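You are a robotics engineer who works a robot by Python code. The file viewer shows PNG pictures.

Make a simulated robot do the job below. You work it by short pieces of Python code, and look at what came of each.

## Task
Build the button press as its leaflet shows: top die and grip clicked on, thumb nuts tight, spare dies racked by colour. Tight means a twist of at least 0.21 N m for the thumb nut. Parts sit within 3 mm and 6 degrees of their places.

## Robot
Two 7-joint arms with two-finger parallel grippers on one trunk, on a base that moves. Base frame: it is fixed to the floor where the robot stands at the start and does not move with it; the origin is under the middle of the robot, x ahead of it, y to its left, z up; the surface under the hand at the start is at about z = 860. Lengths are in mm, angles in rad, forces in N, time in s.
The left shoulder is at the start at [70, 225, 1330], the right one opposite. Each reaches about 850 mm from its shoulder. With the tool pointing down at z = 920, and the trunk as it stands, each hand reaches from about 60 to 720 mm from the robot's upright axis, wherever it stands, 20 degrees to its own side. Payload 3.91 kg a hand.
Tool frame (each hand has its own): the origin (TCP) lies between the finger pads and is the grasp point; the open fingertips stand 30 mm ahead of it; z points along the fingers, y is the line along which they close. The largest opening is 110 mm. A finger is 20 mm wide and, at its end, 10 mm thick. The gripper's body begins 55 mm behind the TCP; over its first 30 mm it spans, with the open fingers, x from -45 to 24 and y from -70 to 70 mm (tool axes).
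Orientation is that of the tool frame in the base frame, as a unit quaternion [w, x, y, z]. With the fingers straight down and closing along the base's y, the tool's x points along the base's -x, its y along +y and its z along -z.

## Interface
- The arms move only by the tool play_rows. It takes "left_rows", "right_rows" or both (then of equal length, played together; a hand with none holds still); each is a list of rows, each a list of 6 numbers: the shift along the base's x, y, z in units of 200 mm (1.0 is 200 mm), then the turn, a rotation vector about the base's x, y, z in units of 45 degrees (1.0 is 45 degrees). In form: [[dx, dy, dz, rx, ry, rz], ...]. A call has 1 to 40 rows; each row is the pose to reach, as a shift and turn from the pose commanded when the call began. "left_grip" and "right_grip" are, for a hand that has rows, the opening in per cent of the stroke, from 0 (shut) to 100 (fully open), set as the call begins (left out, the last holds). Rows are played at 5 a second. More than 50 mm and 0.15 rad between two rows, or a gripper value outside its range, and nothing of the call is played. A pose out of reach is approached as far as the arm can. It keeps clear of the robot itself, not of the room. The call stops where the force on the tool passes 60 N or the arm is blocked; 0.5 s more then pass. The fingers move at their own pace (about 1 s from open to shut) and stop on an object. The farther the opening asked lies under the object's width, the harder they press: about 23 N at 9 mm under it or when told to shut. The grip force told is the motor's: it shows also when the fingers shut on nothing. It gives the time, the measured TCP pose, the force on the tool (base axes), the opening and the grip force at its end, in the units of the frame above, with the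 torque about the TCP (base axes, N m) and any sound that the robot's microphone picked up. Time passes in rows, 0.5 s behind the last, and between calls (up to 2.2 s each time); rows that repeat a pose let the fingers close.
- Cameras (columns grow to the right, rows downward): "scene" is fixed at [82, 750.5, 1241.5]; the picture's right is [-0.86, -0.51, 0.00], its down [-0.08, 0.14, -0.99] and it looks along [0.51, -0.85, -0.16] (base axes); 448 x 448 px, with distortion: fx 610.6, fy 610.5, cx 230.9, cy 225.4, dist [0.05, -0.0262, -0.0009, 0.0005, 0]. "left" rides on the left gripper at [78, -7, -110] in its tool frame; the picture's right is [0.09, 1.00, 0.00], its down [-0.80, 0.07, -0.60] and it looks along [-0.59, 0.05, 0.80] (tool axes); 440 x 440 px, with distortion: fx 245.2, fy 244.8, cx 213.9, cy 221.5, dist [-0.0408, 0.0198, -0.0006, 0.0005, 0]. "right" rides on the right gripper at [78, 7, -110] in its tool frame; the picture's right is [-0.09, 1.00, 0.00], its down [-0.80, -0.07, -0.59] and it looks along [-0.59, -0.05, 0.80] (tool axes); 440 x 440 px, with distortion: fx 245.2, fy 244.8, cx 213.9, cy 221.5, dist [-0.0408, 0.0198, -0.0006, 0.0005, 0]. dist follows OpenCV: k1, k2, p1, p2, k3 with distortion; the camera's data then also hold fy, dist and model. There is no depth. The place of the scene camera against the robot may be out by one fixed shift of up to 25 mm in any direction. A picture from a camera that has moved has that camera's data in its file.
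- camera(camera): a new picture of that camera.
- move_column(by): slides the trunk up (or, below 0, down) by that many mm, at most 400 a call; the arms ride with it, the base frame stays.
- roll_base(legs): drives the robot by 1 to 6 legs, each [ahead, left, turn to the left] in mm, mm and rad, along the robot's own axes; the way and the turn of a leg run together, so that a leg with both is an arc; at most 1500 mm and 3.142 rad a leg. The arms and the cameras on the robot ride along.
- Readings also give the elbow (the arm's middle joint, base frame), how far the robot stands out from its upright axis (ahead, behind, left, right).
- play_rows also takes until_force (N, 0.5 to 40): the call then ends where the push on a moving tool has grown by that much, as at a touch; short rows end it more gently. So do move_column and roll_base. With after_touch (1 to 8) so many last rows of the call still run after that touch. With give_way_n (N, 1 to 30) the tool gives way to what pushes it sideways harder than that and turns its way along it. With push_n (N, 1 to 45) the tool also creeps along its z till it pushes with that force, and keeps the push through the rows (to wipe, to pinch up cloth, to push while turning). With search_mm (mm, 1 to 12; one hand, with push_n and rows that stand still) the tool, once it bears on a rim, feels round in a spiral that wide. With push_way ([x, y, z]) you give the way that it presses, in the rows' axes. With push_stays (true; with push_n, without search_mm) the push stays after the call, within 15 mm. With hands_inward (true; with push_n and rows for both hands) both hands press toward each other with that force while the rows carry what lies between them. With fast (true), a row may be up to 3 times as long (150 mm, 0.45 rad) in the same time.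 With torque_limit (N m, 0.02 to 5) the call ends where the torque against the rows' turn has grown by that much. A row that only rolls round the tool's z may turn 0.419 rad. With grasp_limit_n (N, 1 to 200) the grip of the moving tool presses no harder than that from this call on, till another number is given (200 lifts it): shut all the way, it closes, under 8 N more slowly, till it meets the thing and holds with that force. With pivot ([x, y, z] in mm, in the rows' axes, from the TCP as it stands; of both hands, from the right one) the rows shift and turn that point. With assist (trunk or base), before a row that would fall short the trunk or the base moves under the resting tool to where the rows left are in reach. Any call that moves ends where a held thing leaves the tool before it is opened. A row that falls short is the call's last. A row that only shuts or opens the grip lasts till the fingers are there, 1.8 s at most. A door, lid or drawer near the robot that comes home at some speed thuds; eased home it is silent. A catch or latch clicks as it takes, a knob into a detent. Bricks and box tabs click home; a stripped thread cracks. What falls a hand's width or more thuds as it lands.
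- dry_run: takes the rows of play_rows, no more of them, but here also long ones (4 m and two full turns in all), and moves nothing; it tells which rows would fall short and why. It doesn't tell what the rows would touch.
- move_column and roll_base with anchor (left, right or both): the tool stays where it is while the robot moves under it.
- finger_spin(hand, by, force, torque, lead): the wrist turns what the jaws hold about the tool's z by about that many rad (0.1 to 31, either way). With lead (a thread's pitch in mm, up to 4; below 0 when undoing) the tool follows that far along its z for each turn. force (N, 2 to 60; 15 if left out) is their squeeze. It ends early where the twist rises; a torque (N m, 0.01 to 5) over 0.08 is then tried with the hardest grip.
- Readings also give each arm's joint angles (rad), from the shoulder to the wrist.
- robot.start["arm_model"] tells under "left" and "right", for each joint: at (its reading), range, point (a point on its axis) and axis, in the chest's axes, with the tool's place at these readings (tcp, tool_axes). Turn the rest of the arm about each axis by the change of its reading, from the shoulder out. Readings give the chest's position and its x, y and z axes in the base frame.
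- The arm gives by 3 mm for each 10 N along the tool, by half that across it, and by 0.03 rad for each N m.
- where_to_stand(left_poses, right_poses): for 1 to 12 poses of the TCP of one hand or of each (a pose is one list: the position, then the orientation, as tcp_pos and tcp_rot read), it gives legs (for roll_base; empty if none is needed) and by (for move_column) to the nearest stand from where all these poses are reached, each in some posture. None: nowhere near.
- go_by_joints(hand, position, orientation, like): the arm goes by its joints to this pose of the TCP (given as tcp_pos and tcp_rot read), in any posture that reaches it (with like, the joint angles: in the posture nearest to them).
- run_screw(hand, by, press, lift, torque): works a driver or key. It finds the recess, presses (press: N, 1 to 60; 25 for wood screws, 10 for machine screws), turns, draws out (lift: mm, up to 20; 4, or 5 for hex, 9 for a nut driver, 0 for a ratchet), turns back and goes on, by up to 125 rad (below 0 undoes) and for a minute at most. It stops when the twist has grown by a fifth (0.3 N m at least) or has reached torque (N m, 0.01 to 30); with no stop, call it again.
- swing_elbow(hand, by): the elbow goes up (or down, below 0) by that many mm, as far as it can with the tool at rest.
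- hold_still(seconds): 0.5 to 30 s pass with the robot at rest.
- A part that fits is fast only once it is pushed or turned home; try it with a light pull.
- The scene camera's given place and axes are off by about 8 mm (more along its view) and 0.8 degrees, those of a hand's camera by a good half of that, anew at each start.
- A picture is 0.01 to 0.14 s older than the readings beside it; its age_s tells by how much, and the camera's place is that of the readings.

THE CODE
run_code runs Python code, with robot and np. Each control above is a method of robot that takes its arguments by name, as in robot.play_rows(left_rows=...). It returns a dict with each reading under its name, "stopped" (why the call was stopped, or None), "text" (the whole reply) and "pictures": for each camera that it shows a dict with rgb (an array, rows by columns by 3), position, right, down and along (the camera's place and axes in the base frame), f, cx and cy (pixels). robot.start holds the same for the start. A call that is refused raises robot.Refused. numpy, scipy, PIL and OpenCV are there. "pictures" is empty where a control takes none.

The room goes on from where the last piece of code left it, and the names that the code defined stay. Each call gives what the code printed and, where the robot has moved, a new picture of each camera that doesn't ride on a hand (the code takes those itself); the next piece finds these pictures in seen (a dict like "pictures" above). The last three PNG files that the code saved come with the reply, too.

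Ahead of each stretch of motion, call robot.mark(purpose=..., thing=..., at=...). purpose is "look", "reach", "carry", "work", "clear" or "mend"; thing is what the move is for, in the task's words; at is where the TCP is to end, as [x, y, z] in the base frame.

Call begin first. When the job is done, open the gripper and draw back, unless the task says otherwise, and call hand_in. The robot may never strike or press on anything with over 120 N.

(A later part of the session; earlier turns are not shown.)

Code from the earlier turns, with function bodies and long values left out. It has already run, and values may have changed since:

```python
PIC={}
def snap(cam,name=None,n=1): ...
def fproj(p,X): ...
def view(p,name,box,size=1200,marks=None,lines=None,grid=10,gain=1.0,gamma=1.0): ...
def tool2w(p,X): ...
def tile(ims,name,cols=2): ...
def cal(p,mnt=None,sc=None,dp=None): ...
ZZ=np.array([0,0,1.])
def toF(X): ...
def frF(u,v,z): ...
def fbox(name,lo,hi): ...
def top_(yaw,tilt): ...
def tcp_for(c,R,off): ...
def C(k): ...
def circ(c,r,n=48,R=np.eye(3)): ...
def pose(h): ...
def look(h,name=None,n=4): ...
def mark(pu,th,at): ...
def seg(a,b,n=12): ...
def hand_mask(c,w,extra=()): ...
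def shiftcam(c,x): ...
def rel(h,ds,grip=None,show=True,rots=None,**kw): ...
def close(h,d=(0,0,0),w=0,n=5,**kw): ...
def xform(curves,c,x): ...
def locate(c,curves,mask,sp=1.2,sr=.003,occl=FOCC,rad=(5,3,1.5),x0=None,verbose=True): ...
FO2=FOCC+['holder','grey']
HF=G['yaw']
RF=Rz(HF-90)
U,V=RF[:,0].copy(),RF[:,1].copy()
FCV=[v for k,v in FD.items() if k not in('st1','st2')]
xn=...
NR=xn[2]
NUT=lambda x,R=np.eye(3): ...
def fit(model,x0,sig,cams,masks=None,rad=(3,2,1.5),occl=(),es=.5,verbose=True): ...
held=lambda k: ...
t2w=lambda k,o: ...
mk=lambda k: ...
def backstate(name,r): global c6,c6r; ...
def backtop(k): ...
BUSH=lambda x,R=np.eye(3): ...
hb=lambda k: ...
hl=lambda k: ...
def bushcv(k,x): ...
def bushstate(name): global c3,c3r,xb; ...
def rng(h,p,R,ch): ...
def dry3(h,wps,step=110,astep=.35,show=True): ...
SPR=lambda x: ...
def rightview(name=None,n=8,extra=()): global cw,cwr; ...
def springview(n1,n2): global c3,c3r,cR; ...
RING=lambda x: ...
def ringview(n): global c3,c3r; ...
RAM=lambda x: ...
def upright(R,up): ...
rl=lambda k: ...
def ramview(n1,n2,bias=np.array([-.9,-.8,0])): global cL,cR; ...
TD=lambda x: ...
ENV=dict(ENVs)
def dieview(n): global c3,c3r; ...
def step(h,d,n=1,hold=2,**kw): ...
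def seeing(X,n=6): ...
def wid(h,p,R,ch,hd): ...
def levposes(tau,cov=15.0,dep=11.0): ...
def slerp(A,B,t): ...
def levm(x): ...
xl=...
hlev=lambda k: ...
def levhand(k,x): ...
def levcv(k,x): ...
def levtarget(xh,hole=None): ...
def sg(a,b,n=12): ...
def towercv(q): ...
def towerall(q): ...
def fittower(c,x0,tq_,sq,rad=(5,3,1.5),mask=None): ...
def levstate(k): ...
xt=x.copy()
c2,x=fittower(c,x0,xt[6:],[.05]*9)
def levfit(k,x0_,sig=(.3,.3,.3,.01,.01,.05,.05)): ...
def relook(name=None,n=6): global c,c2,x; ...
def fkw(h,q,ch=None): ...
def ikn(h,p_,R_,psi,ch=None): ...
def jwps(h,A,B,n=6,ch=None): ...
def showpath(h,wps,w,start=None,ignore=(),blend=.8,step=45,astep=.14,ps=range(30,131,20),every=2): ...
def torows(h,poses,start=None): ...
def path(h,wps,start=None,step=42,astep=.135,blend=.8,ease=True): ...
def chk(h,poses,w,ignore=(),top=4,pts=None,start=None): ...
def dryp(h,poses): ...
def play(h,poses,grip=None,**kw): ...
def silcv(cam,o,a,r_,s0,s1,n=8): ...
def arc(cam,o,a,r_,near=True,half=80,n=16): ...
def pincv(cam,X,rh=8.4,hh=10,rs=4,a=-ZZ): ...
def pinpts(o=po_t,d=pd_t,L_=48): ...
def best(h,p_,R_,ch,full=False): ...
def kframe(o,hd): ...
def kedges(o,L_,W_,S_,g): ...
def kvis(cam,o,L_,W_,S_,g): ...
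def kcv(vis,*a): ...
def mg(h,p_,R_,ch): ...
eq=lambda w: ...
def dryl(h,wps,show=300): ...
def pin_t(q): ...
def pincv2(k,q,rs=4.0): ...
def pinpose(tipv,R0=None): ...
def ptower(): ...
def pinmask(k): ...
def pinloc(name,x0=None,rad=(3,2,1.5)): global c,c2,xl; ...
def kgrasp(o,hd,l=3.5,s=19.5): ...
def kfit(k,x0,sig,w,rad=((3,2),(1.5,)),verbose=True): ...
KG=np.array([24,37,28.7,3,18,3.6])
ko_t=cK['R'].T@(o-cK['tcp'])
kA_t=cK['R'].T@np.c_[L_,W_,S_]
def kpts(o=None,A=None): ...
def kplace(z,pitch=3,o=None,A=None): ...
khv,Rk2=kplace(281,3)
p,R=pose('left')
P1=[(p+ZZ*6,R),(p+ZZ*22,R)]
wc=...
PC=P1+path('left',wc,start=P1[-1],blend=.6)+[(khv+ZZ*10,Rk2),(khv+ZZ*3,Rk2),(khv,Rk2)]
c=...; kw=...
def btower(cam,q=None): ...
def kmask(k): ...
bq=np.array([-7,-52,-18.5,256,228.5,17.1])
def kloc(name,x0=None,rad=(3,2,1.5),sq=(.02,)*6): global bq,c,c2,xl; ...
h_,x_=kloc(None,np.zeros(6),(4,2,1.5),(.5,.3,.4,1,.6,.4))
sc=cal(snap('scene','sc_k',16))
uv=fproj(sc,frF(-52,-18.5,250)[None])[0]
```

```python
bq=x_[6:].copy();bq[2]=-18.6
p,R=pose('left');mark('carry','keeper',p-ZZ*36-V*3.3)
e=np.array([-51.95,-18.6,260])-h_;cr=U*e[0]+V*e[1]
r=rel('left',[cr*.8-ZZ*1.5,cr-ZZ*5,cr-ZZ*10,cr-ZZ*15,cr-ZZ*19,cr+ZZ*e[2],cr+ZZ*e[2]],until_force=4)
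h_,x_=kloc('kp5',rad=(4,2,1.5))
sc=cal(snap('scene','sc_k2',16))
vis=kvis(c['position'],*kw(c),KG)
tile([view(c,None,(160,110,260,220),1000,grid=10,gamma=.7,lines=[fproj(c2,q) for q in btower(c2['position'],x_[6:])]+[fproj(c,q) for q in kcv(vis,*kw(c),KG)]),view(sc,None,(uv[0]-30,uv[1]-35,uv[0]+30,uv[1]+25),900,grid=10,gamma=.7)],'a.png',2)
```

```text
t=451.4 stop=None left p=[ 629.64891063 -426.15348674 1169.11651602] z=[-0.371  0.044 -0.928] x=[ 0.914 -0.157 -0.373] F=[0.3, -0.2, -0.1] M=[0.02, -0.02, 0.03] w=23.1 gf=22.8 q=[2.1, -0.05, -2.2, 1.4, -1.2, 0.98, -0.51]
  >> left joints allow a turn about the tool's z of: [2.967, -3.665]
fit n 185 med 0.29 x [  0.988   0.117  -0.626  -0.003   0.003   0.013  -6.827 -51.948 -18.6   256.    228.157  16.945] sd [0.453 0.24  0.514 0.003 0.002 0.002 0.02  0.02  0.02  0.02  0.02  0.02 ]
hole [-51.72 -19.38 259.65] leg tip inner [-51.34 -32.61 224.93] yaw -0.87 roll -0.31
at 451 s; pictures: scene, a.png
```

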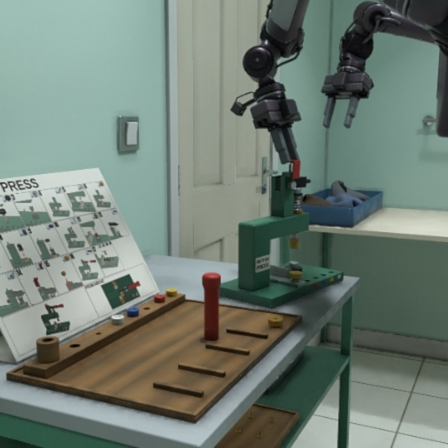

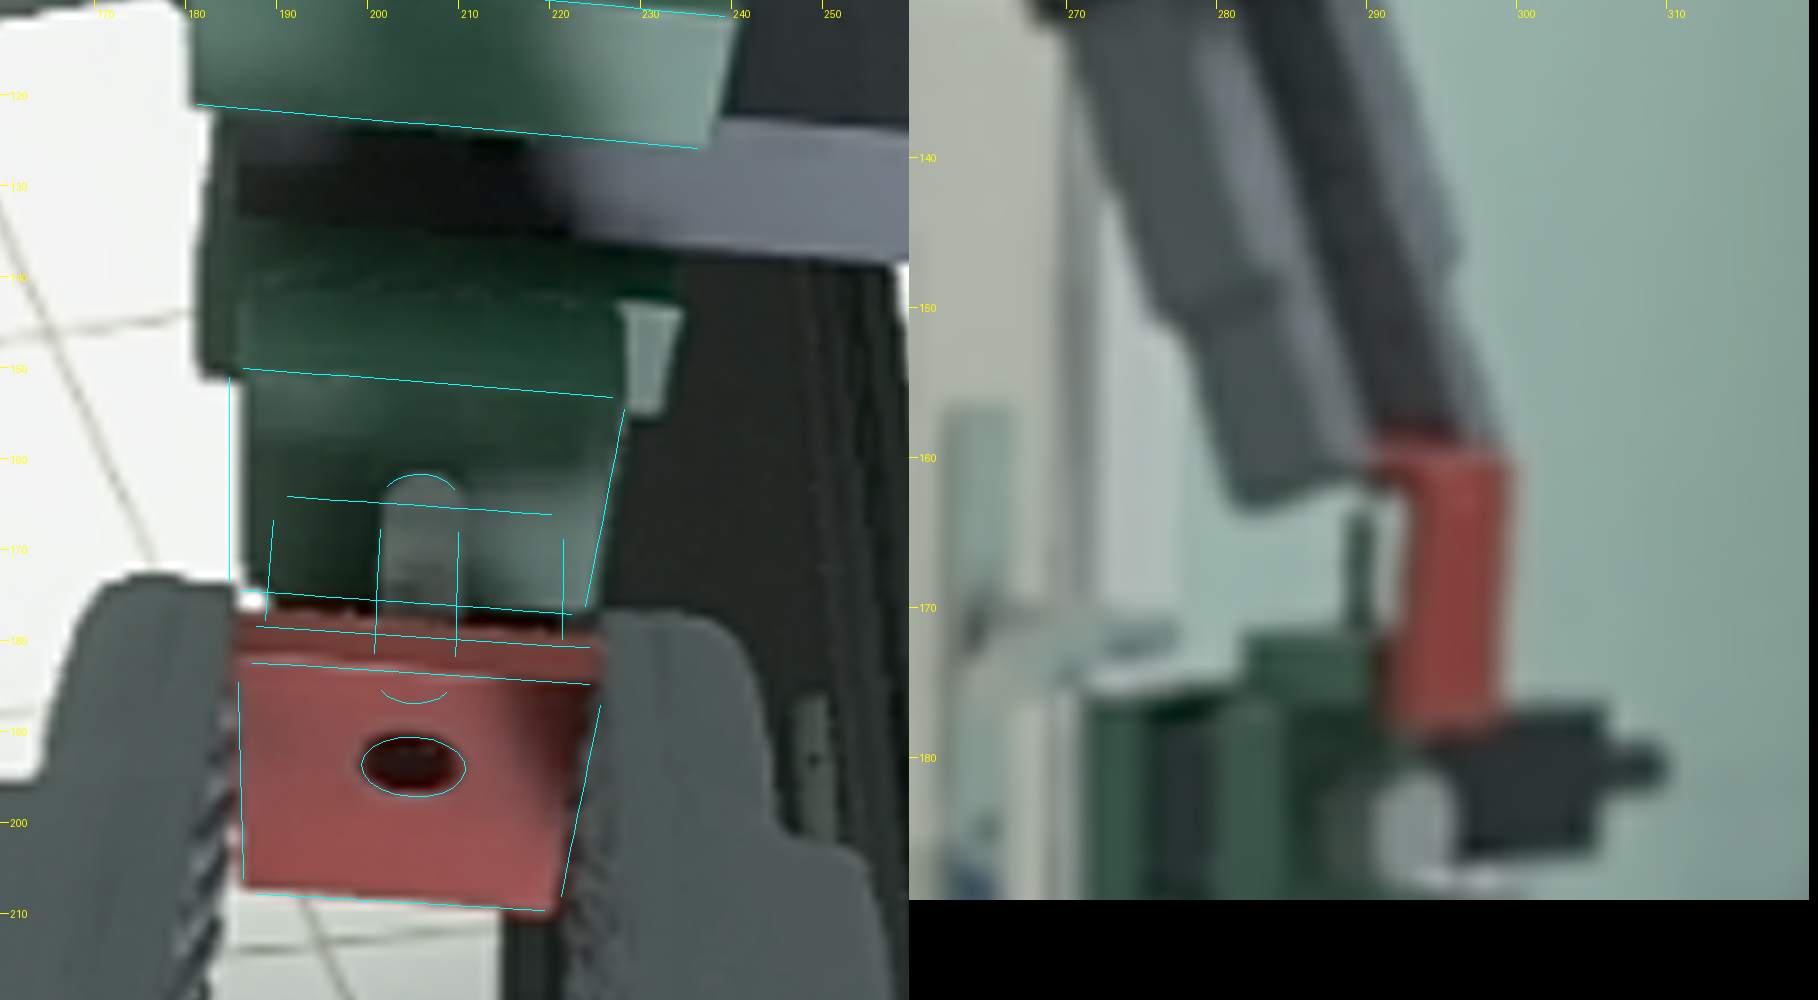

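```python
cr=U*.3+V*.7
r=rel('left',[cr-ZZ*z for z in(.6,2,3.5,5,7,9,11,13,14.5,16,17.5)],until_force=3)
h_,x_=kloc('kp6',rad=(4,2,1.5))
sc=cal(snap('scene','sc_k3',16))
tile([view(c,None,(160,120,260,220),900,grid=10,gamma=.7),view(sc,None,(uv[0]-30,uv[1]-25,uv[0]+30,uv[1]+35),900,grid=10,gamma=.7)],'a.png',2)
```

```text
t=454.4 stop=stopped in row 11 (left hand): the force on the tool changed by as much as was asked; the commanded pose now lies on the row's line, as far along as the tool got left p=[ 629.4874706  -426.4960948  1154.46861588] z=[-0.371  0.042 -0.928] x=[ 0.915 -0.157 -0.373] F=[0.0, -0.2, 0.0] M=[-0.01, 0.0, -0.01] w=23.1 gf=22.7 q=[2.06, -0.05, -2.21, 1.4, -1.18, 0.94, -0.49]
  >> left joints allow a turn about the tool's z of: [2.967, -3.665]
  >> stopped in row 11 (left hand): the force on the tool changed by as much as was asked; the commanded pose now lies on the row's line, as far along as the tool got
fit n 166 med 0.26 x [  1.172  -0.592  -2.126  -0.003   0.002   0.014  -6.826 -51.948 -18.6   256.    228.157  16.946] sd [0.434 0.207 0.508 0.003 0.002 0.002 0.02  0.02  0.02  0.02  0.02  0.02 ]
hole [-50.78 -19.2  243.77] leg tip inner [-50.29 -32.39 209.03] yaw -1.03 roll -0.43
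at 454 s; pictures: scene, a.png
```

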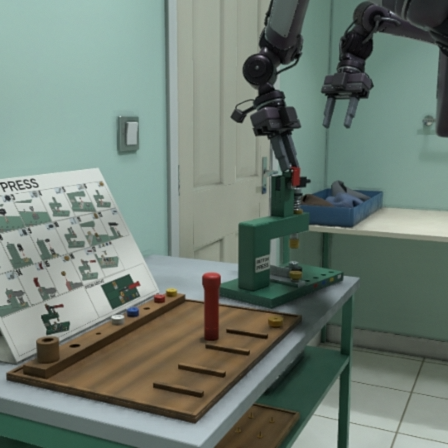

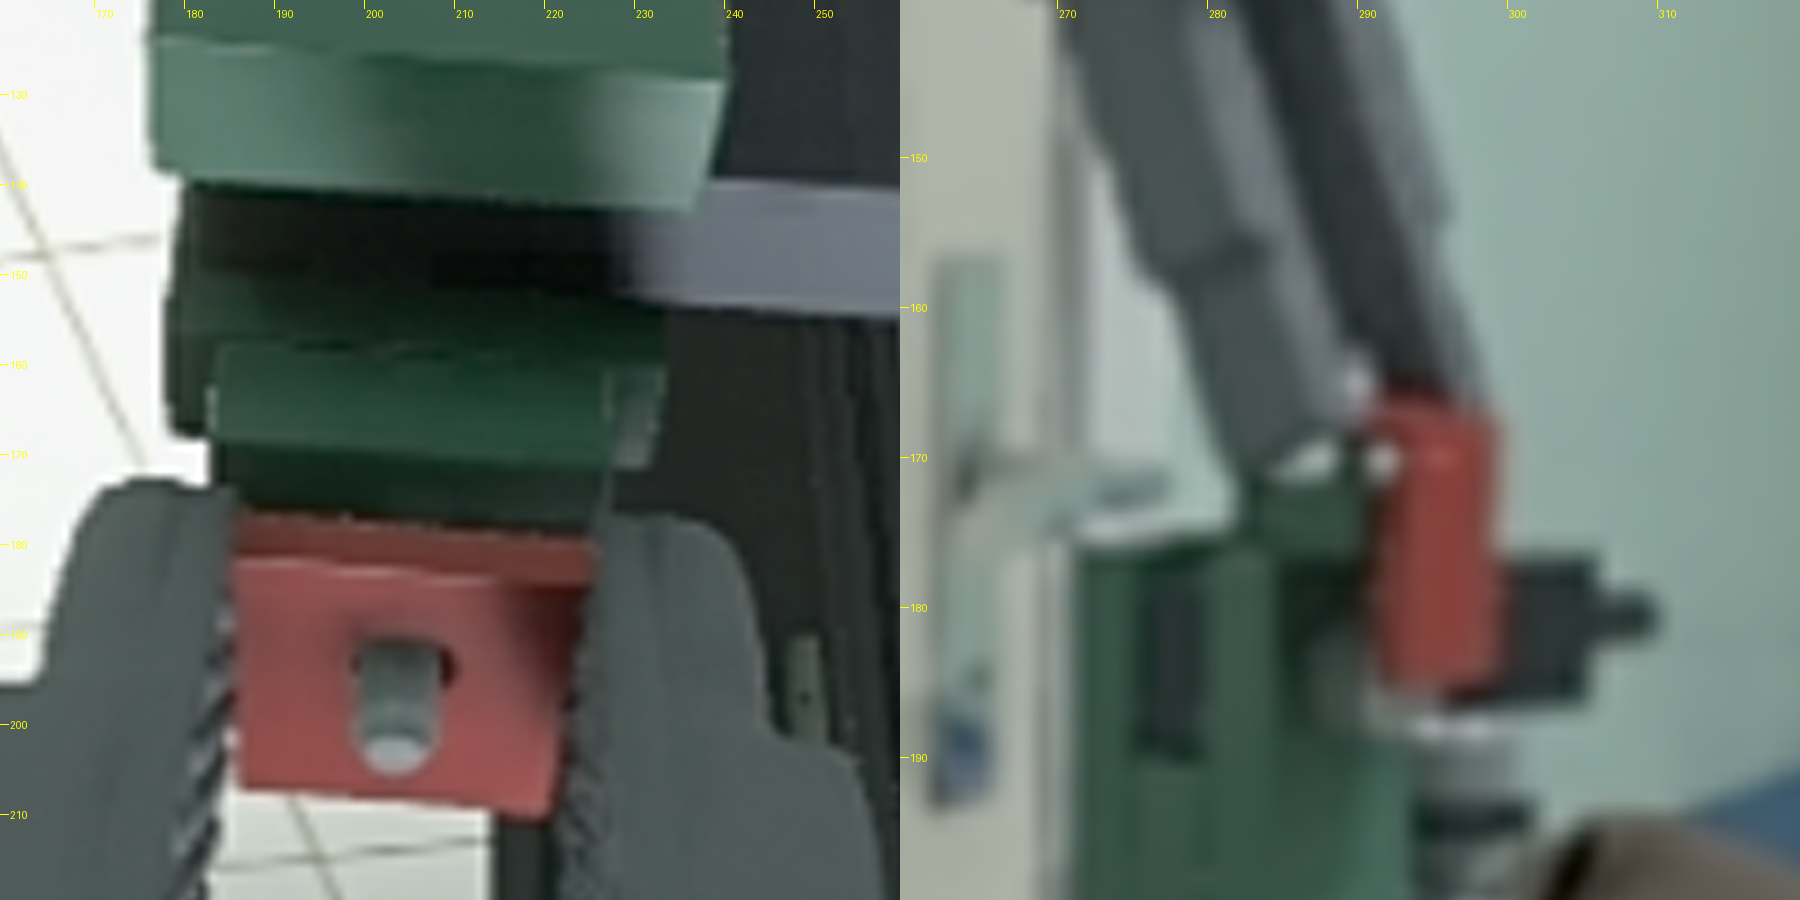

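```python
p,R=pose('left');mark('clear','keeper',p+ZZ*35)
r=rel('left',[ZZ*.3]*4,grip=36)
c=look('left','kp7',8);sc=cal(snap('scene','sc_k4',16))
tile([view(c,None,(160,120,260,220),900,grid=10,gamma=.7),view(sc,None,(uv[0]-30,uv[1]-25,uv[0]+30,uv[1]+35),900,grid=10,gamma=.7)],'a.png',2)
fbox('keepT',(-64,-36.5,238.3),(-40,-8,241.3));fbox('keepL',(-64,-36.5,204),(-40,-33.5,241.3))
NA=np.array([527.6,-179.6,880.1]);no_t=np.array([0,0,22.]);Rn=top_(HF,0);npk=tcp_for(NA,Rn,no_t)
p,R=pose('left')
wn=[(p+ZZ*42-V*2,R),([590,-345,1185],top_(HF,-8)),([545,-235,1090],Rn),([528,-182,1000],Rn),(npk+ZZ*60,Rn)]
P1=[(p+ZZ*6,R),(p+ZZ*20,R)]
PN=P1+path('left',wn,start=P1[-1],blend=.7)+[(npk+ZZ*40,Rn),(npk+ZZ*28,Rn)]
chk('left',PN[2:],42,start=PN[1],top=5);dryp('left',PN+[(npk,Rn)]);print(best('left',npk,Rn,None,True),NR,xn)
```

```text
t=455.5 stop=None left p=[ 629.76691668 -426.08282019 1154.15931863] z=[-0.372  0.043 -0.927] x=[ 0.914 -0.157 -0.374] F=[1.7, 1.0, -0.1] M=[0.02, 0.02, -0.01] w=35.8 gf=0.1 q=[2.06, -0.05, -2.21, 1.4, -1.18, 0.95, -0.5]
  >> left joints allow a turn about the tool's z of: [2.967, -3.665]
13 clear [(20.6, 'finger', 'st3', [629.0, -425.0, 1179.0]), (21.2, 'finger', 'nutA', [528.0, -180.0, 930.0]), (26.3, 'finger', 'keepT', [629.0, -425.0, 1179.0]), (28.8, 'finger', 'shelf', [629.0, -425.0, 1179.0]), (34.1, 'finger', 'tray', [528.0, -180.0, 930.0])]
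every row is in reach
-10..10 80..130 m0.46 [1.2, 1.0, -1.9, 1.9, -1.0, -0.4, -1.0] 13.12921948403307 [546.34438496 -65.86614336  13.12921948   3.76659437]
at 456 s; pictures: scene, a.png
```

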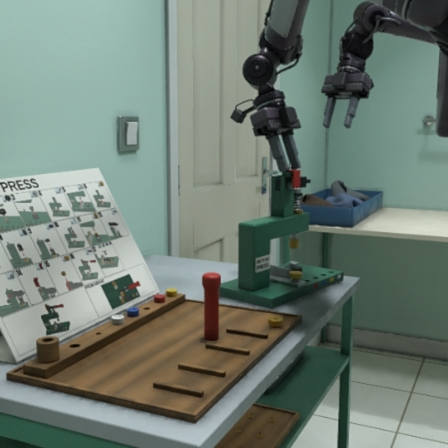

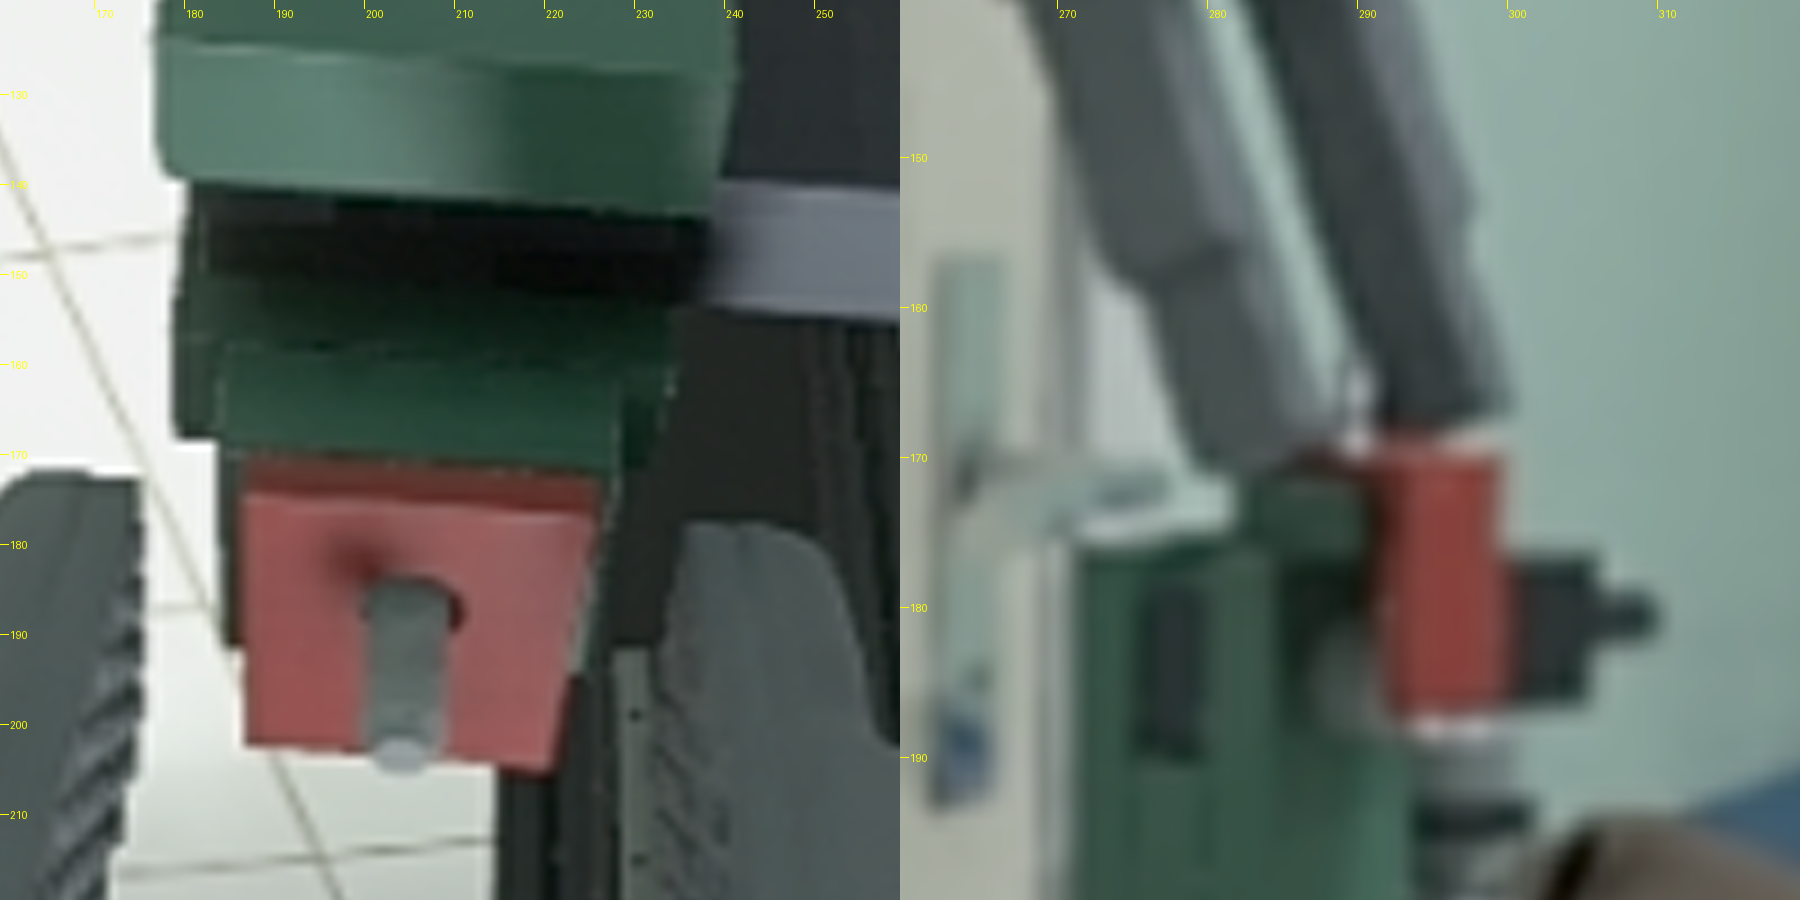

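```python
mark('reach','thumb nut',npk);r=play('left',PN,grip=40)
c=look('left','na1',10)
xn_=fit(lambda q:NUT(q),NA,[3,3,.3],[c],[hand_mask(c,40)],rad=(5,3,1.5))
xn2=fit(lambda q:NUT(q),xn_,[3,3,3],[c],[hand_mask(c,40)],rad=(2,1.5))
im,info=None,None
view(c,'a.png',(165,120,255,200),1100,grid=10,gamma=.9,lines=[fproj(c,q) for q in NUT(xn_)])
```

```text
t=459.6 stop=None left p=[ 528.08606323 -180.34766877  931.48243657] z=[ 0.002  0.001 -1.   ] x=[ 0.988 -0.156  0.002] F=[-0.1, -0.3, 0.0] M=[-0.01, 0.0, 0.0] w=39.9 gf=0.1 q=[1.48, 0.98, -2.15, 1.95, -0.96, -0.28, -0.92]
  >> left joints allow a turn about the tool's z of: [2.094, -4.014]
fit n 43 med 0.73 x [ 526.119 -179.972  880.212] sd [0.269 0.301 0.298]
fit n 44 med 0.35 x [ 528.689 -180.691  886.124] sd [0.7   0.221 1.417]
at 460 s; pictures: scene, a.png
```

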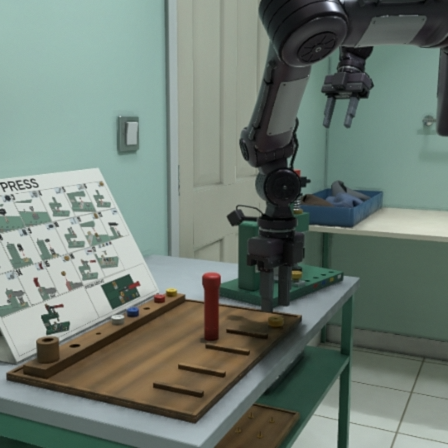

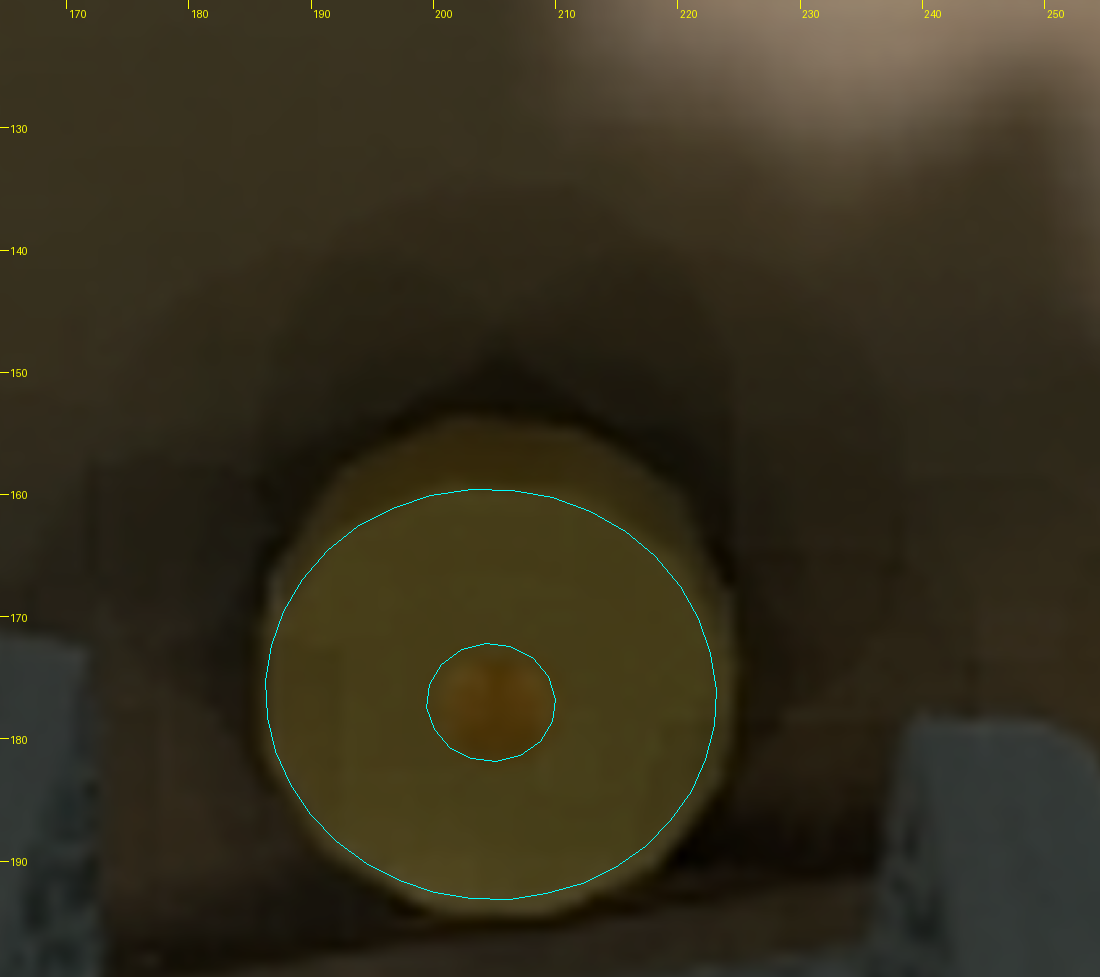

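```python
def poly12(c_,rf,ph,R=np.eye(3),idx=range(12),n=4):
    out=[]
    for k in idx:
        a=ph+k*np.pi/6;e=R@[np.cos(a),np.sin(a),0];f=R@[-np.sin(a),np.cos(a),0];out.append(seg(c_+e*rf-f*2.6,c_+e*rf+f*2.6,n))
    return out
def nutcv(cam,q,R=np.eye(3)):
    X=q[:3];d=R.T@(cam-X);a0=np.arctan2(d[1],d[0]);cs=[np.cos(NPH+k*np.pi/6-a0) for k in range(12)]
    return poly12(X-R[:,2]*.4,q[3],q[4],R,[k for k in range(12) if cs[k]<.1])+poly12(X-R[:,2]*q[5],q[3],q[4],R,[k for k in range(12) if cs[k]>.35])+[circ(X,3.3,16,R)]
cb=dict(c);cb['rgb']=np.clip(c['rgb'].astype(float)*2.5,0,255).astype(np.uint8)
for NPH in np.radians([-9,6]):
    xn3=fit(lambda q:nutcv(c['position'],q),[526.1,-180.2,881,13.5,NPH,9.5],[2,2,.3,.6,.2,1],[cb],[hand_mask(c,40)],rad=(2,1.5,1.5));print(np.degrees(xn3[4]))
NPH=np.radians(-9);xn3=fit(lambda q:nutcv(c['position'],q),[526.1,-180.2,881,13.5,NPH,9.5],[2,2,.3,.6,.2,1],[cb],[hand_mask(c,40)],rad=(2,1.5,1.5))
cl=locate(c,FCV[:4]+FCV[5:15],hand_mask(c,40),sp=2,occl=FO2,rad=(4,2,1.5))
tile([view(c,None,(0,0,440,440),900,grid=20,gamma=.6,lines=[fproj(cl,q) for q in FCV[:4]]),view(c,None,(165,130,255,210),900,grid=10,gamma=.5,lines=[fproj(c,q) for q in nutcv(c['position'],xn3)])],'a.png',2)
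```

```text
fit n 65 med 0.12 x [ 526.029 -180.33   880.999   13.691   -0.137    9.75 ] sd [0.226 0.143 0.299 0.139 0.056 0.758]
-7.866665188918856
fit n 57 med 0.19 x [ 526.067 -180.335  881.      13.75     0.053    9.66 ] sd [0.233 0.175 0.299 0.165 0.065 0.8  ]
3.050995565333082
fit n 65 med 0.12 x [ 526.029 -180.33   880.999   13.691   -0.137    9.75 ] sd [0.226 0.143 0.299 0.139 0.056 0.758]
fit n 9 med 0.09 x [ 1.083  0.815 -0.595  0.    -0.     0.   ] sd [0.465 1.053 1.74  0.003 0.003 0.003]
at 460 s; pictures: a.png
```

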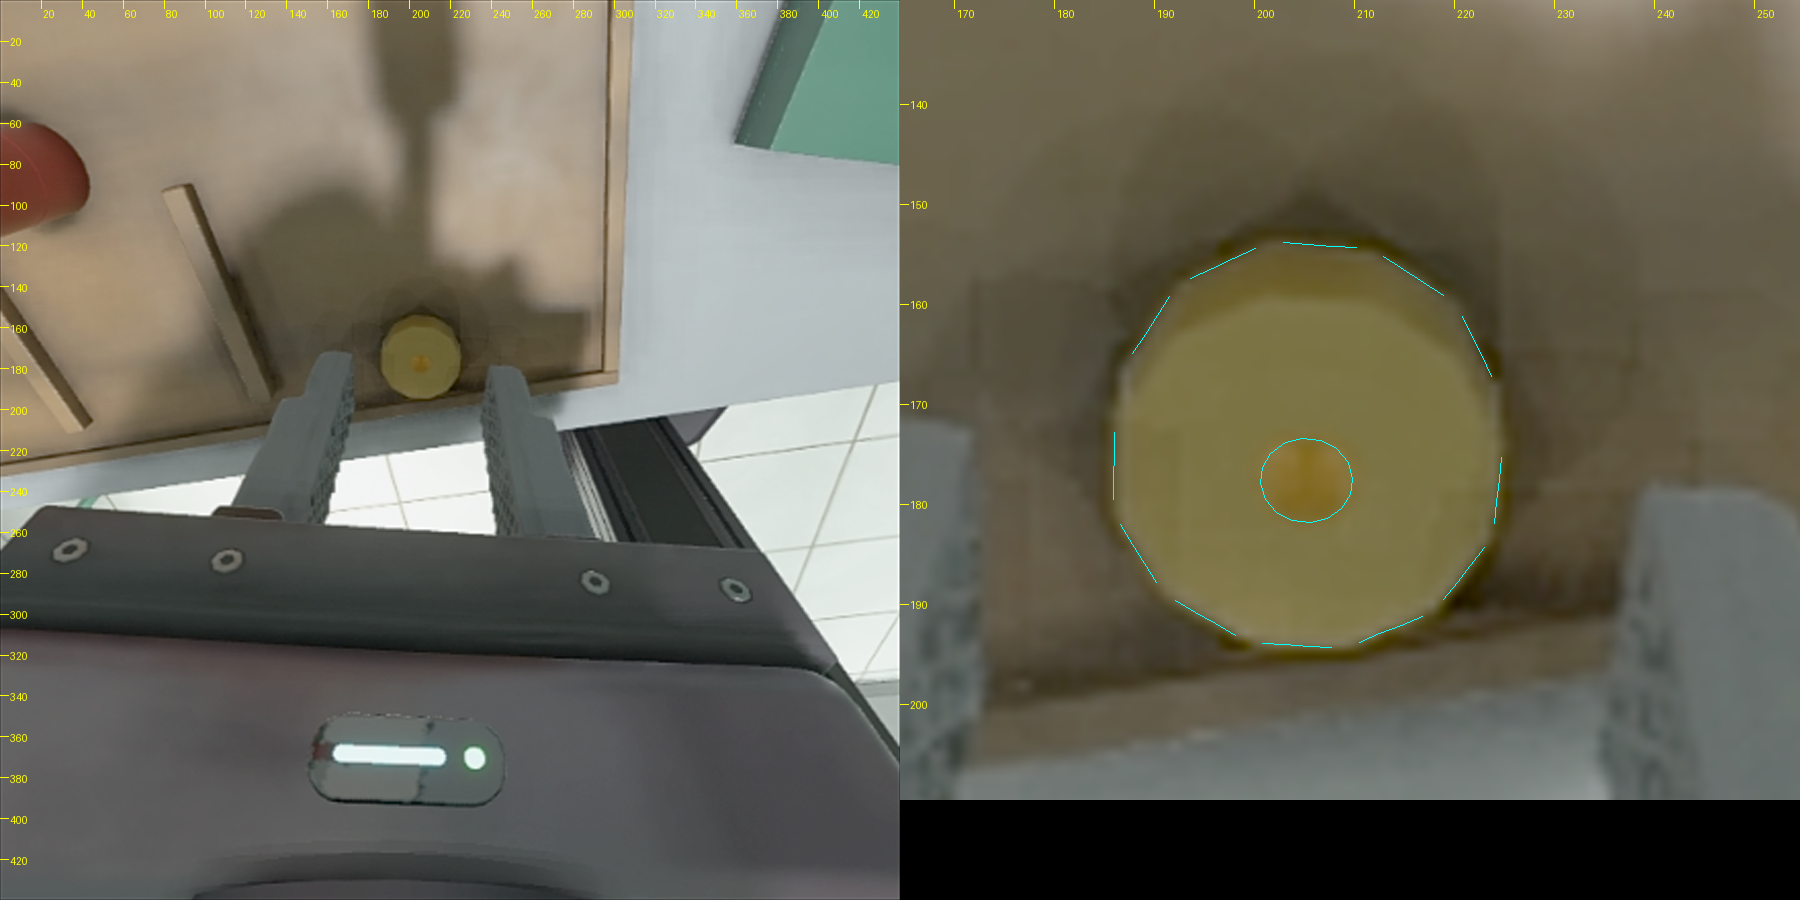

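```python
c_a=c
Rn=top_(-8.2,0);p,R=pose('left');tg=tcp_for([526.2,-180.35,881.3],Rn,no_t)+(p-c['tcp']);d=tg-p;print(d)
r=play('left',[(p+d*[1,1,0]*min(1,t*2)+d*[0,0,1]*t,Rn) for t in(.25,.6,.88,1,1)],grip=36)
c=look('left','na2',10)
def bright(k,g=2.5): q=dict(k);q['rgb']=np.clip(k['rgb'].astype(float)*g,0,255).astype(np.uint8);return q
for zz in(880,881.5,883):
    xa=fit(lambda q:nutcv(c_a['position'],q),[526.1,-180.2,zz,13.5,NPH,9.75],[2,2,.02,.6,.2,.3],[bright(c_a)],[hand_mask(c_a,40)],rad=(2,1.5),verbose=False)
    xb=fit(lambda q:nutcv(c['position'],q),[526.1,-180.2,zz,13.5,NPH,9.75],[2,2,.02,.6,.2,.3],[bright(c)],[hand_mask(c,36)],rad=(3,2,1.5),verbose=False)
    print(zz,xa.round(2),xb.round(2),'in tool',(c['R'].T@(xb[:3]-c['tcp'])).round(2))
view(c,'a.png',(155,150,255,240),900,grid=10,gamma=.5,lines=[fproj(c,q) for q in nutcv(c['position'],xb)])
```

```text
[ -2.2480843    0.38022503 -28.30991542]
t=460.9 stop=None left p=[ 525.46602981 -179.07956975  902.02062294] z=[-0.001  0.    -1.   ] x=[ 0.989 -0.148 -0.001] F=[-0.4, 1.2, 0.9] M=[-0.05, -0.02, 0.01] w=36.2 gf=0.1 q=[1.41, 0.95, -2.17, 1.88, -0.89, -0.3, -0.95]
  >> left joints allow a turn about the tool's z of: [2.094, -4.014]
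880 [ 525.55 -180.27  880.     13.78   -0.14    9.78] [ 525.12 -179.25  880.     13.86   -0.15    9.8 ] in tool [-0.44 -0.13 21.86]
881.5 [ 526.27 -180.36  881.5    13.64   -0.14    9.77] [ 525.97 -179.36  881.5    13.69   -0.15    9.79] in tool [ 0.42 -0.14 20.36]
883 [ 526.98 -180.45  883.     13.51   -0.14    9.77] [ 526.82 -179.47  883.     13.52   -0.15    9.78] in tool [ 1.27 -0.16 18.86]
at 461 s; pictures: scene, a.png
```

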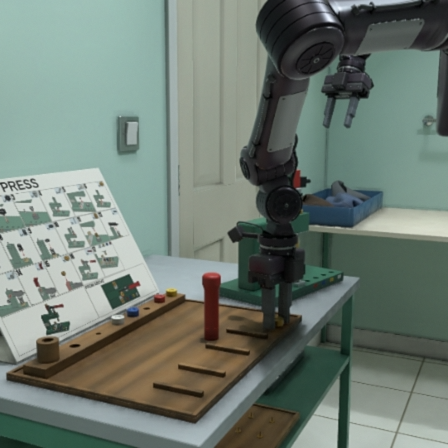

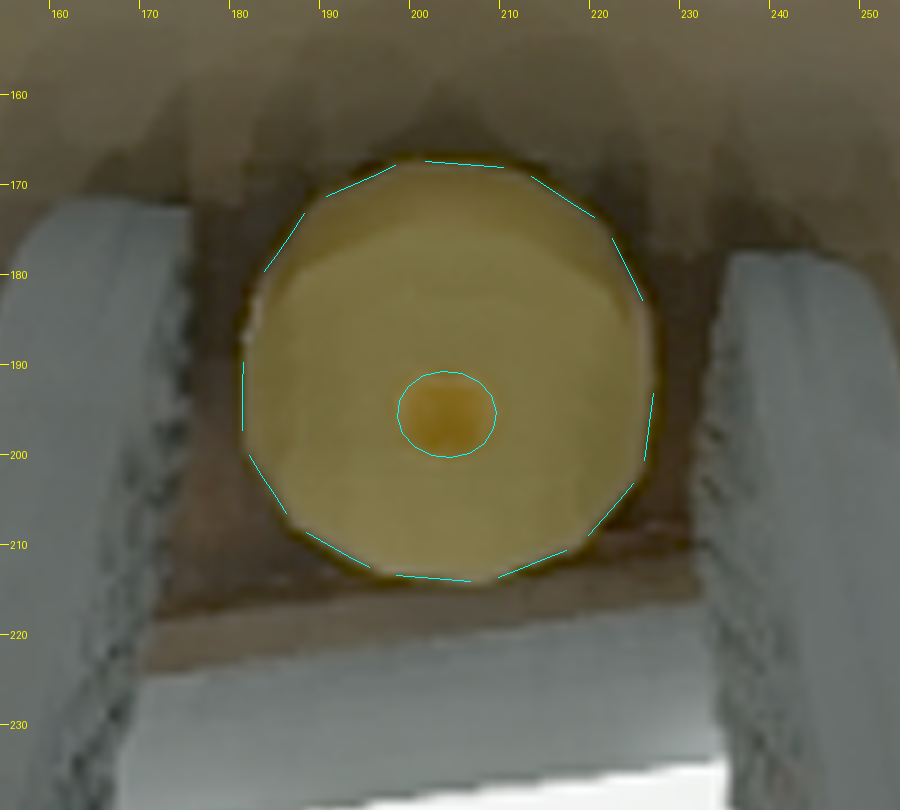

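```python
p,R=pose('left');r=close('left',ZZ*2.0+R[:,0]*.7,0,5)
c=look('left','na3',10)
xb=fit(lambda q:nutcv(c['position'],q),[526.4,-179.4,882.5,13.52,NPH,9.78],[2,2,2,.02,.2,.2],[bright(c)],[hand_mask(c,27)],rad=(3,2,1.5))
no_t=c['R'].T@(xb[:3]-c['tcp']);print(no_t)
ENV.pop('nutA',None)
def npts(): return np.vstack([circ(no_t+[0,0,z],r_,16) for z,r_ in[(0,14),(10,14),(14,7)]])
p,R=pose('left')
nh=tcp_for(frF(-51.95,-18.6,256+14+14),Rn,no_t)
for yaw in (HF,HF-30,HF+30,HF-60): print(yaw,best('left',nh-ZZ*25,top_(yaw,0),None,True))
wn=[(p+ZZ*90,R),([545,-235,1105],Rn),([590,-345,1200],Rn),(nh+ZZ*30-U*12,Rn),(nh+ZZ*20,Rn)]
P1=[(p+ZZ*6,R),(p+ZZ*22,R)]
PN=P1+path('left',wn,start=P1[-1],blend=.7)+[(nh+ZZ*8,Rn),(nh,Rn)]
chk('left',PN[2:],27,start=PN[1],top=5,pts=npts());dryp('left',PN+[(nh-ZZ*28,Rn)])
```

```text
t=462.0 stop=None left p=[ 525.48506764 -179.86238718  904.17619428] z=[-0.003 -0.001 -1.   ] x=[ 0.989 -0.149 -0.002] F=[0.1, -0.7, 0.4] M=[-0.02, 0.02, -0.03] w=25.3 gf=23.0 q=[1.41, 0.95, -2.16, 1.89, -0.9, -0.3, -0.94]
  >> left joints allow a turn about the tool's z of: [2.094, -4.014]
fit n 43 med 0.27 x [ 526.672 -180.009  883.274   13.521   -0.051    9.796] sd [0.586 0.25  1.039 0.02  0.063 0.196]
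[ 1.28963293 -0.03964974 20.92494795]
-9.13472773136413 120..150 m0.44 [2.2, 0.1, -2.1, 1.8, -1.0, 0.5, -0.2]
-39.13472773136413 120..150 m0.44 [2.2, 0.1, -2.1, 1.8, -1.0, 0.5, -0.7]
20.86527226863587 120..150 m0.44 [2.2, 0.1, -2.1, 1.8, -1.0, 0.5, 0.3]
-69.13472773136414 120..150 m0.44 [2.2, 0.1, -2.1, 1.8, -1.0, 0.5, -1.2]
14 clear [(14.5, 'held', 'st3', [619.0, -425.0, 1187.0]), (21.6, 'finger', 'st3', [619.0, -425.0, 1187.0]), (28.7, 'held', 'keepT', [619.0, -425.0, 1187.0]), (29.8, 'held', 'keepL', [619.0, -425.0, 1187.0]), (31.8, 'held', 'tray', [525.0, -180.0, 933.0])]
every row is in reach
at 462 s; pictures: scene
```

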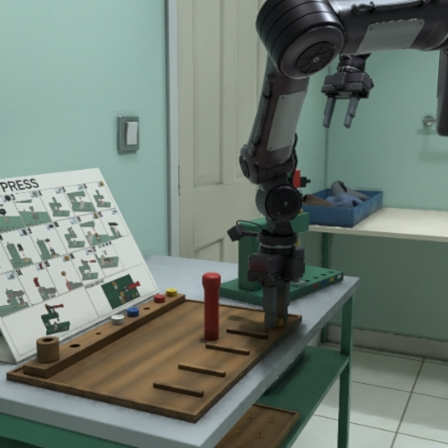

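```python
mark('carry','thumb nut',nh);r=play('left',PN)
c=look('left','na4',10)
def nmask(k): return hand_mask(k,25.3,[tool2w(k,npts())])
def ntower(cam):
    B=btower(cam,bq);S0=frF(-51.95,-18.6,241.3)
    return [B[1],B[2],B[3]]+B[4:11]+[arc(cam,S0,ZZ,2.9,True,60,8)]+silcv(cam,S0,ZZ,2.9,2,12,8)
def nloc(name,x0=None,rad=(3,2,1.5)):
    global c,c2,xl
    if name: c=look('left',name,10)
    xl=fit(lambda q:xform(ntower(c['position']+q[:3]),c,q),xl if x0 is None else x0,[2]*3+[.005]*3,[c],[nmask(c)],rad=rad);c2=shiftcam(c,xl)
    b=toF(t2w(c2,no_t+[0,0,14])).ravel();print('nut bottom',b.round(2),'axis',(RF.T@c2['R'][:,2]).round(3));return b
b=nloc(None,np.r_[1,0,-1,0,0,.008],(4,2,1.5))
sc=cal(snap('scene','sc_n',16))
Rt=c['R']@np.diag([1,-1,-1]);NPH=0
xb=fit(lambda q:nutcv(c['position'],q,Rt),np.r_[t2w(c,no_t),13.52,0,9.78],[2,2,2,.02,.2,.2],[c],[hand_mask(c,27)],rad=(3,2,1.5));print(c['R'].T@(xb[:3]-c['tcp']))
tile([view(c,None,(120,20,320,230),1000,grid=10,gamma=.7,lines=[fproj(c2,q) for q in ntower(c2['position'])]+[fproj(c,q) for q in nutcv(c['position'],xb,Rt)]),view(sc,None,(uv[0]-30,uv[1]-35,uv[0]+30,uv[1]+25),900,grid=10,gamma=.7)],'a.png',2)
```

```text
t=466.2 stop=None left p=[ 619.99457712 -423.11773395 1185.49052471] z=[ 0.001 -0.001 -1.   ] x=[ 0.99  -0.139  0.001] F=[-0.6, -0.1, -0.1] M=[0.03, 0.0, 0.0] w=25.3 gf=23.6 q=[2.11, 0.21, -1.95, 1.79, -1.2, 0.46, -0.23]
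  >> left joints allow a turn about the tool's z of: [3.142, -3.316]
fit n 183 med 0.27 x [ 0.879 -1.86   0.879  0.     0.003  0.005] sd [0.412 0.419 0.971 0.004 0.002 0.002]
nut bottom [-52.74 -15.88 269.48] axis [ 0.    -0.002 -1.   ]
fit n 41 med 0.19 x [ 621.936 -423.158 1163.973   13.52     0.085    9.789] sd [0.616 0.209 1.082 0.02  0.075 0.196]
[ 1.37846641  0.00652856 21.18177771]
at 466 s; pictures: scene, a.png
```

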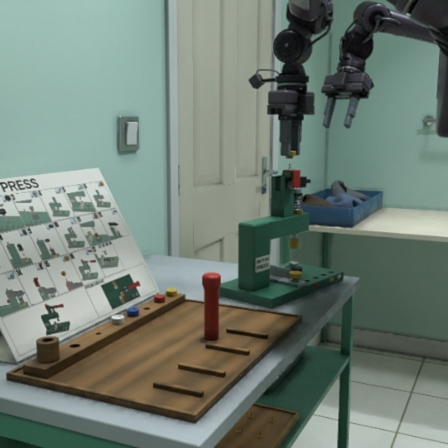

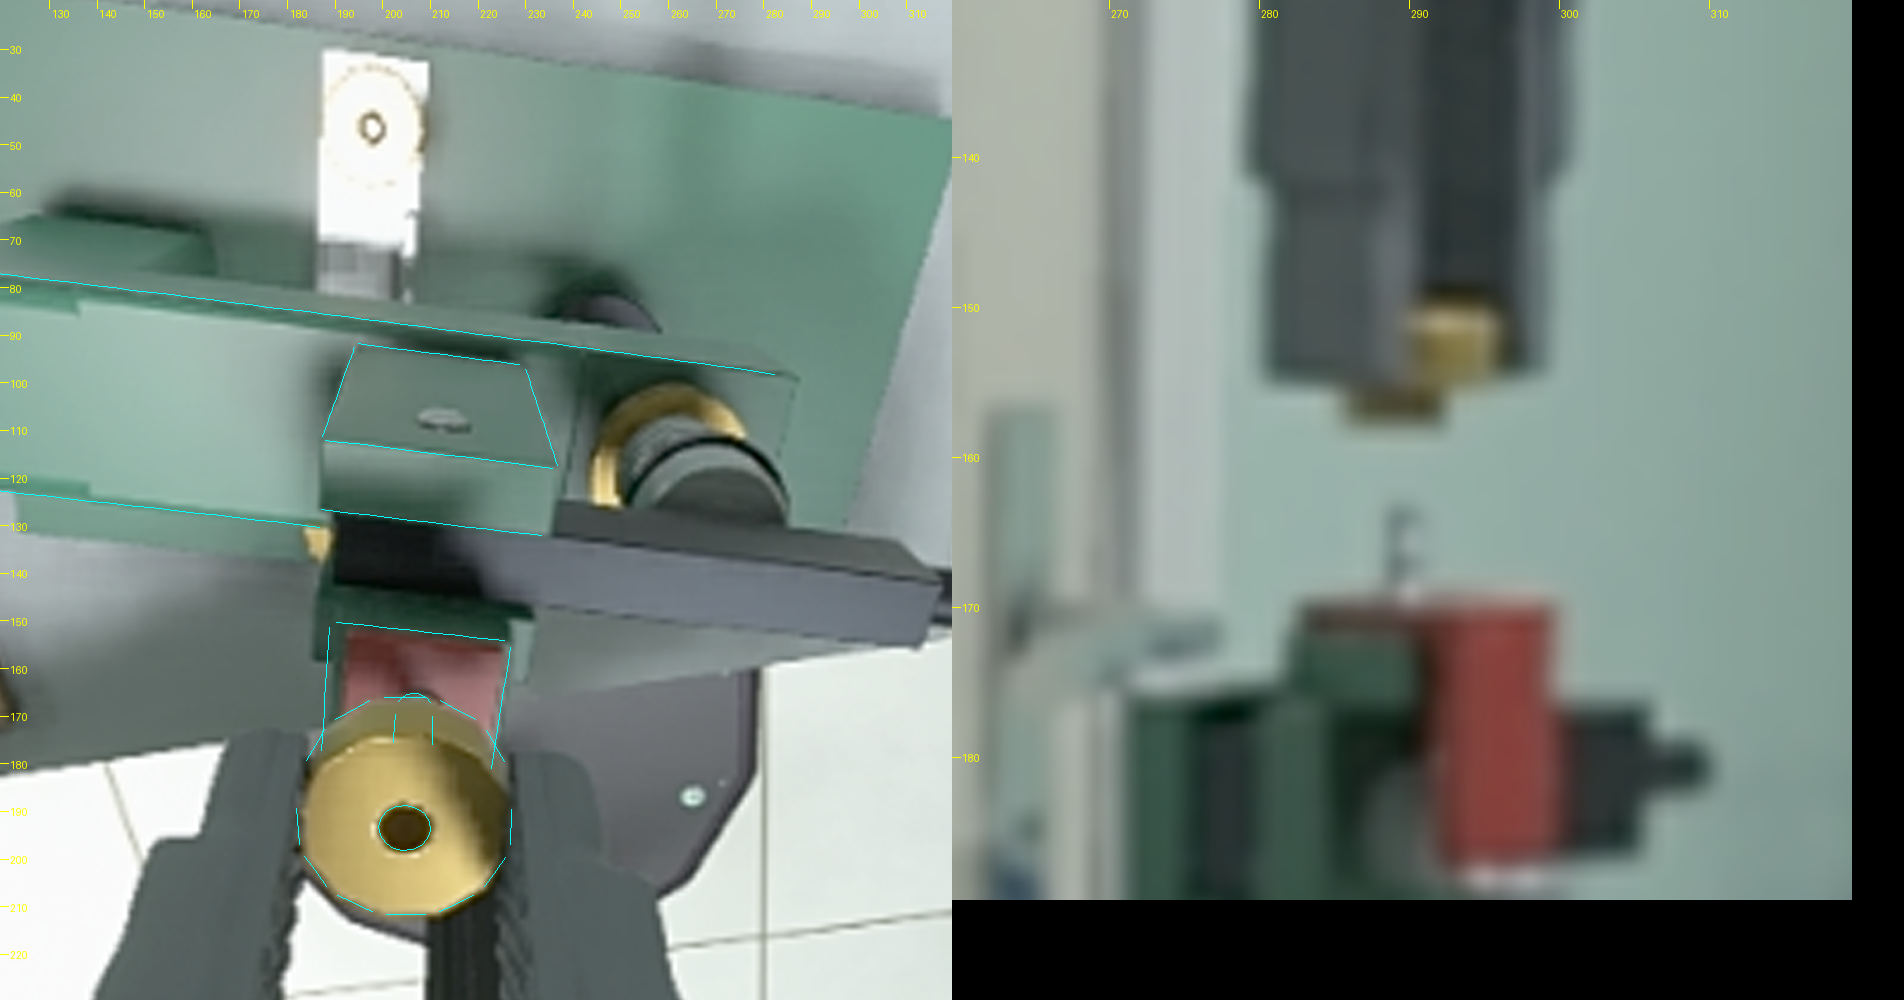

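```python
def centroid(k,v0,v1,u0,u1,ch=2):
    a=(k['rgb'][v0:v1+1,u0:u1+1,ch].astype(float)/255)**2.2;a=a.mean(0);bg=np.linspace(a[:2].mean(),a[-2:].mean(),len(a));w=np.clip(bg-a,0,None);w[w<.06*w.max()]=0
    return (w@np.arange(u0,u1+1))/w.sum(),w.round(3)
def vedge(k,u0,u1,v0,v1,ch=2):
    a=(k['rgb'][v0:v1+1,u0:u1+1,ch].astype(float)/255);a=a.mean(1);g=np.abs(np.diff(a));g[g<.3*g.max()]=0;return (g@(np.arange(v0,v1)+.5))/g.sum()
print('collar',centroid(sc,157,157,282,296));print('stud',centroid(cal(PIC['sc_k2']),165,170,285,291+1)[0],centroid(sc,164,167,285,294))
print('collar bottom',vedge(sc,287,291,155,161),'finger tip',vedge(sc,281,284,152,159),'stud top',vedge(cal(PIC['sc_k']),289,289,160,166))
X0=frF(-51.95,-18.6,256);print(fproj(sc,np.array([X0,X0+ZZ*13,X0+V,X0+U,X0+ZZ])))
```

```text
collar (np.float64(288.94390439640694), array([0.   , 0.   , 0.   , 0.103, 0.223, 0.264, 0.268, 0.267, 0.265, 0.263, 0.23 , 0.071, 0.   , 0.   , 0.   ]))
stud 289.66090459947264 (np.float64(289.42327188155735), array([0.   , 0.   , 0.   , 0.039, 0.144, 0.086, 0.043, 0.   , 0.   , 0.   ]))
collar bottom 157.97094188376755 finger tip 155.14383561643834 stud top 163.38571428571427
[[290.19548456 162.52616865]
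 [290.34646419 156.37184733]
 [289.80325228 162.50191853]
 [290.46000214 162.50037305]
 [290.20705575 162.05361135]]
at 466 s; pictures: none, as the robot has not moved
```

```python
no_t=np.array([.7,0,22.1])
p,R=pose('left');mark('carry','thumb nut',p-ZZ*22)
cr=U*.8-V*2.1
r=rel('left',[cr*.8-ZZ*2,cr-ZZ*5.5,cr-ZZ*8,cr-ZZ*9,cr-ZZ*9])
b=nloc('na5');sc=cal(snap('scene','sc_n2',16))
print('collar',centroid(sc,161,161,282,297),'bottom',vedge(sc,286,288,159,164))
view(sc,'a.png',(uv[0]-20,uv[1]-20,uv[0]+20,uv[1]+20),700,grid=10,gamma=.7)
```

```text
t=467.3 stop=None left p=[ 616.50713235 -424.06149327 1176.32917024] z=[ 0.001 -0.    -1.   ] x=[ 0.99  -0.139  0.001] F=[-0.4, 0.1, 0.5] M=[0.04, 0.03, 0.0] w=25.3 gf=22.9 q=[2.1, 0.21, -1.96, 1.8, -1.19, 0.44, -0.22]
  >> left joints allow a turn about the tool's z of: [3.142, -3.316]
fit n 186 med 0.28 x [ 2.114 -0.704  0.477  0.002  0.004  0.004] sd [0.371 0.39  0.92  0.004 0.002 0.002]
nut bottom [-52.25 -19.35 258.72] axis [-0.003 -0.004 -1.   ]
collar (np.float64(290.3297352276572), array([0.   , 0.   , 0.   , 0.   , 0.057, 0.202, 0.248, 0.254, 0.253, 0.252, 0.25 , 0.232, 0.146, 0.038, 0.   , 0.   ])) bottom 161.35425101214577
at 467 s; pictures: scene, a.png
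```

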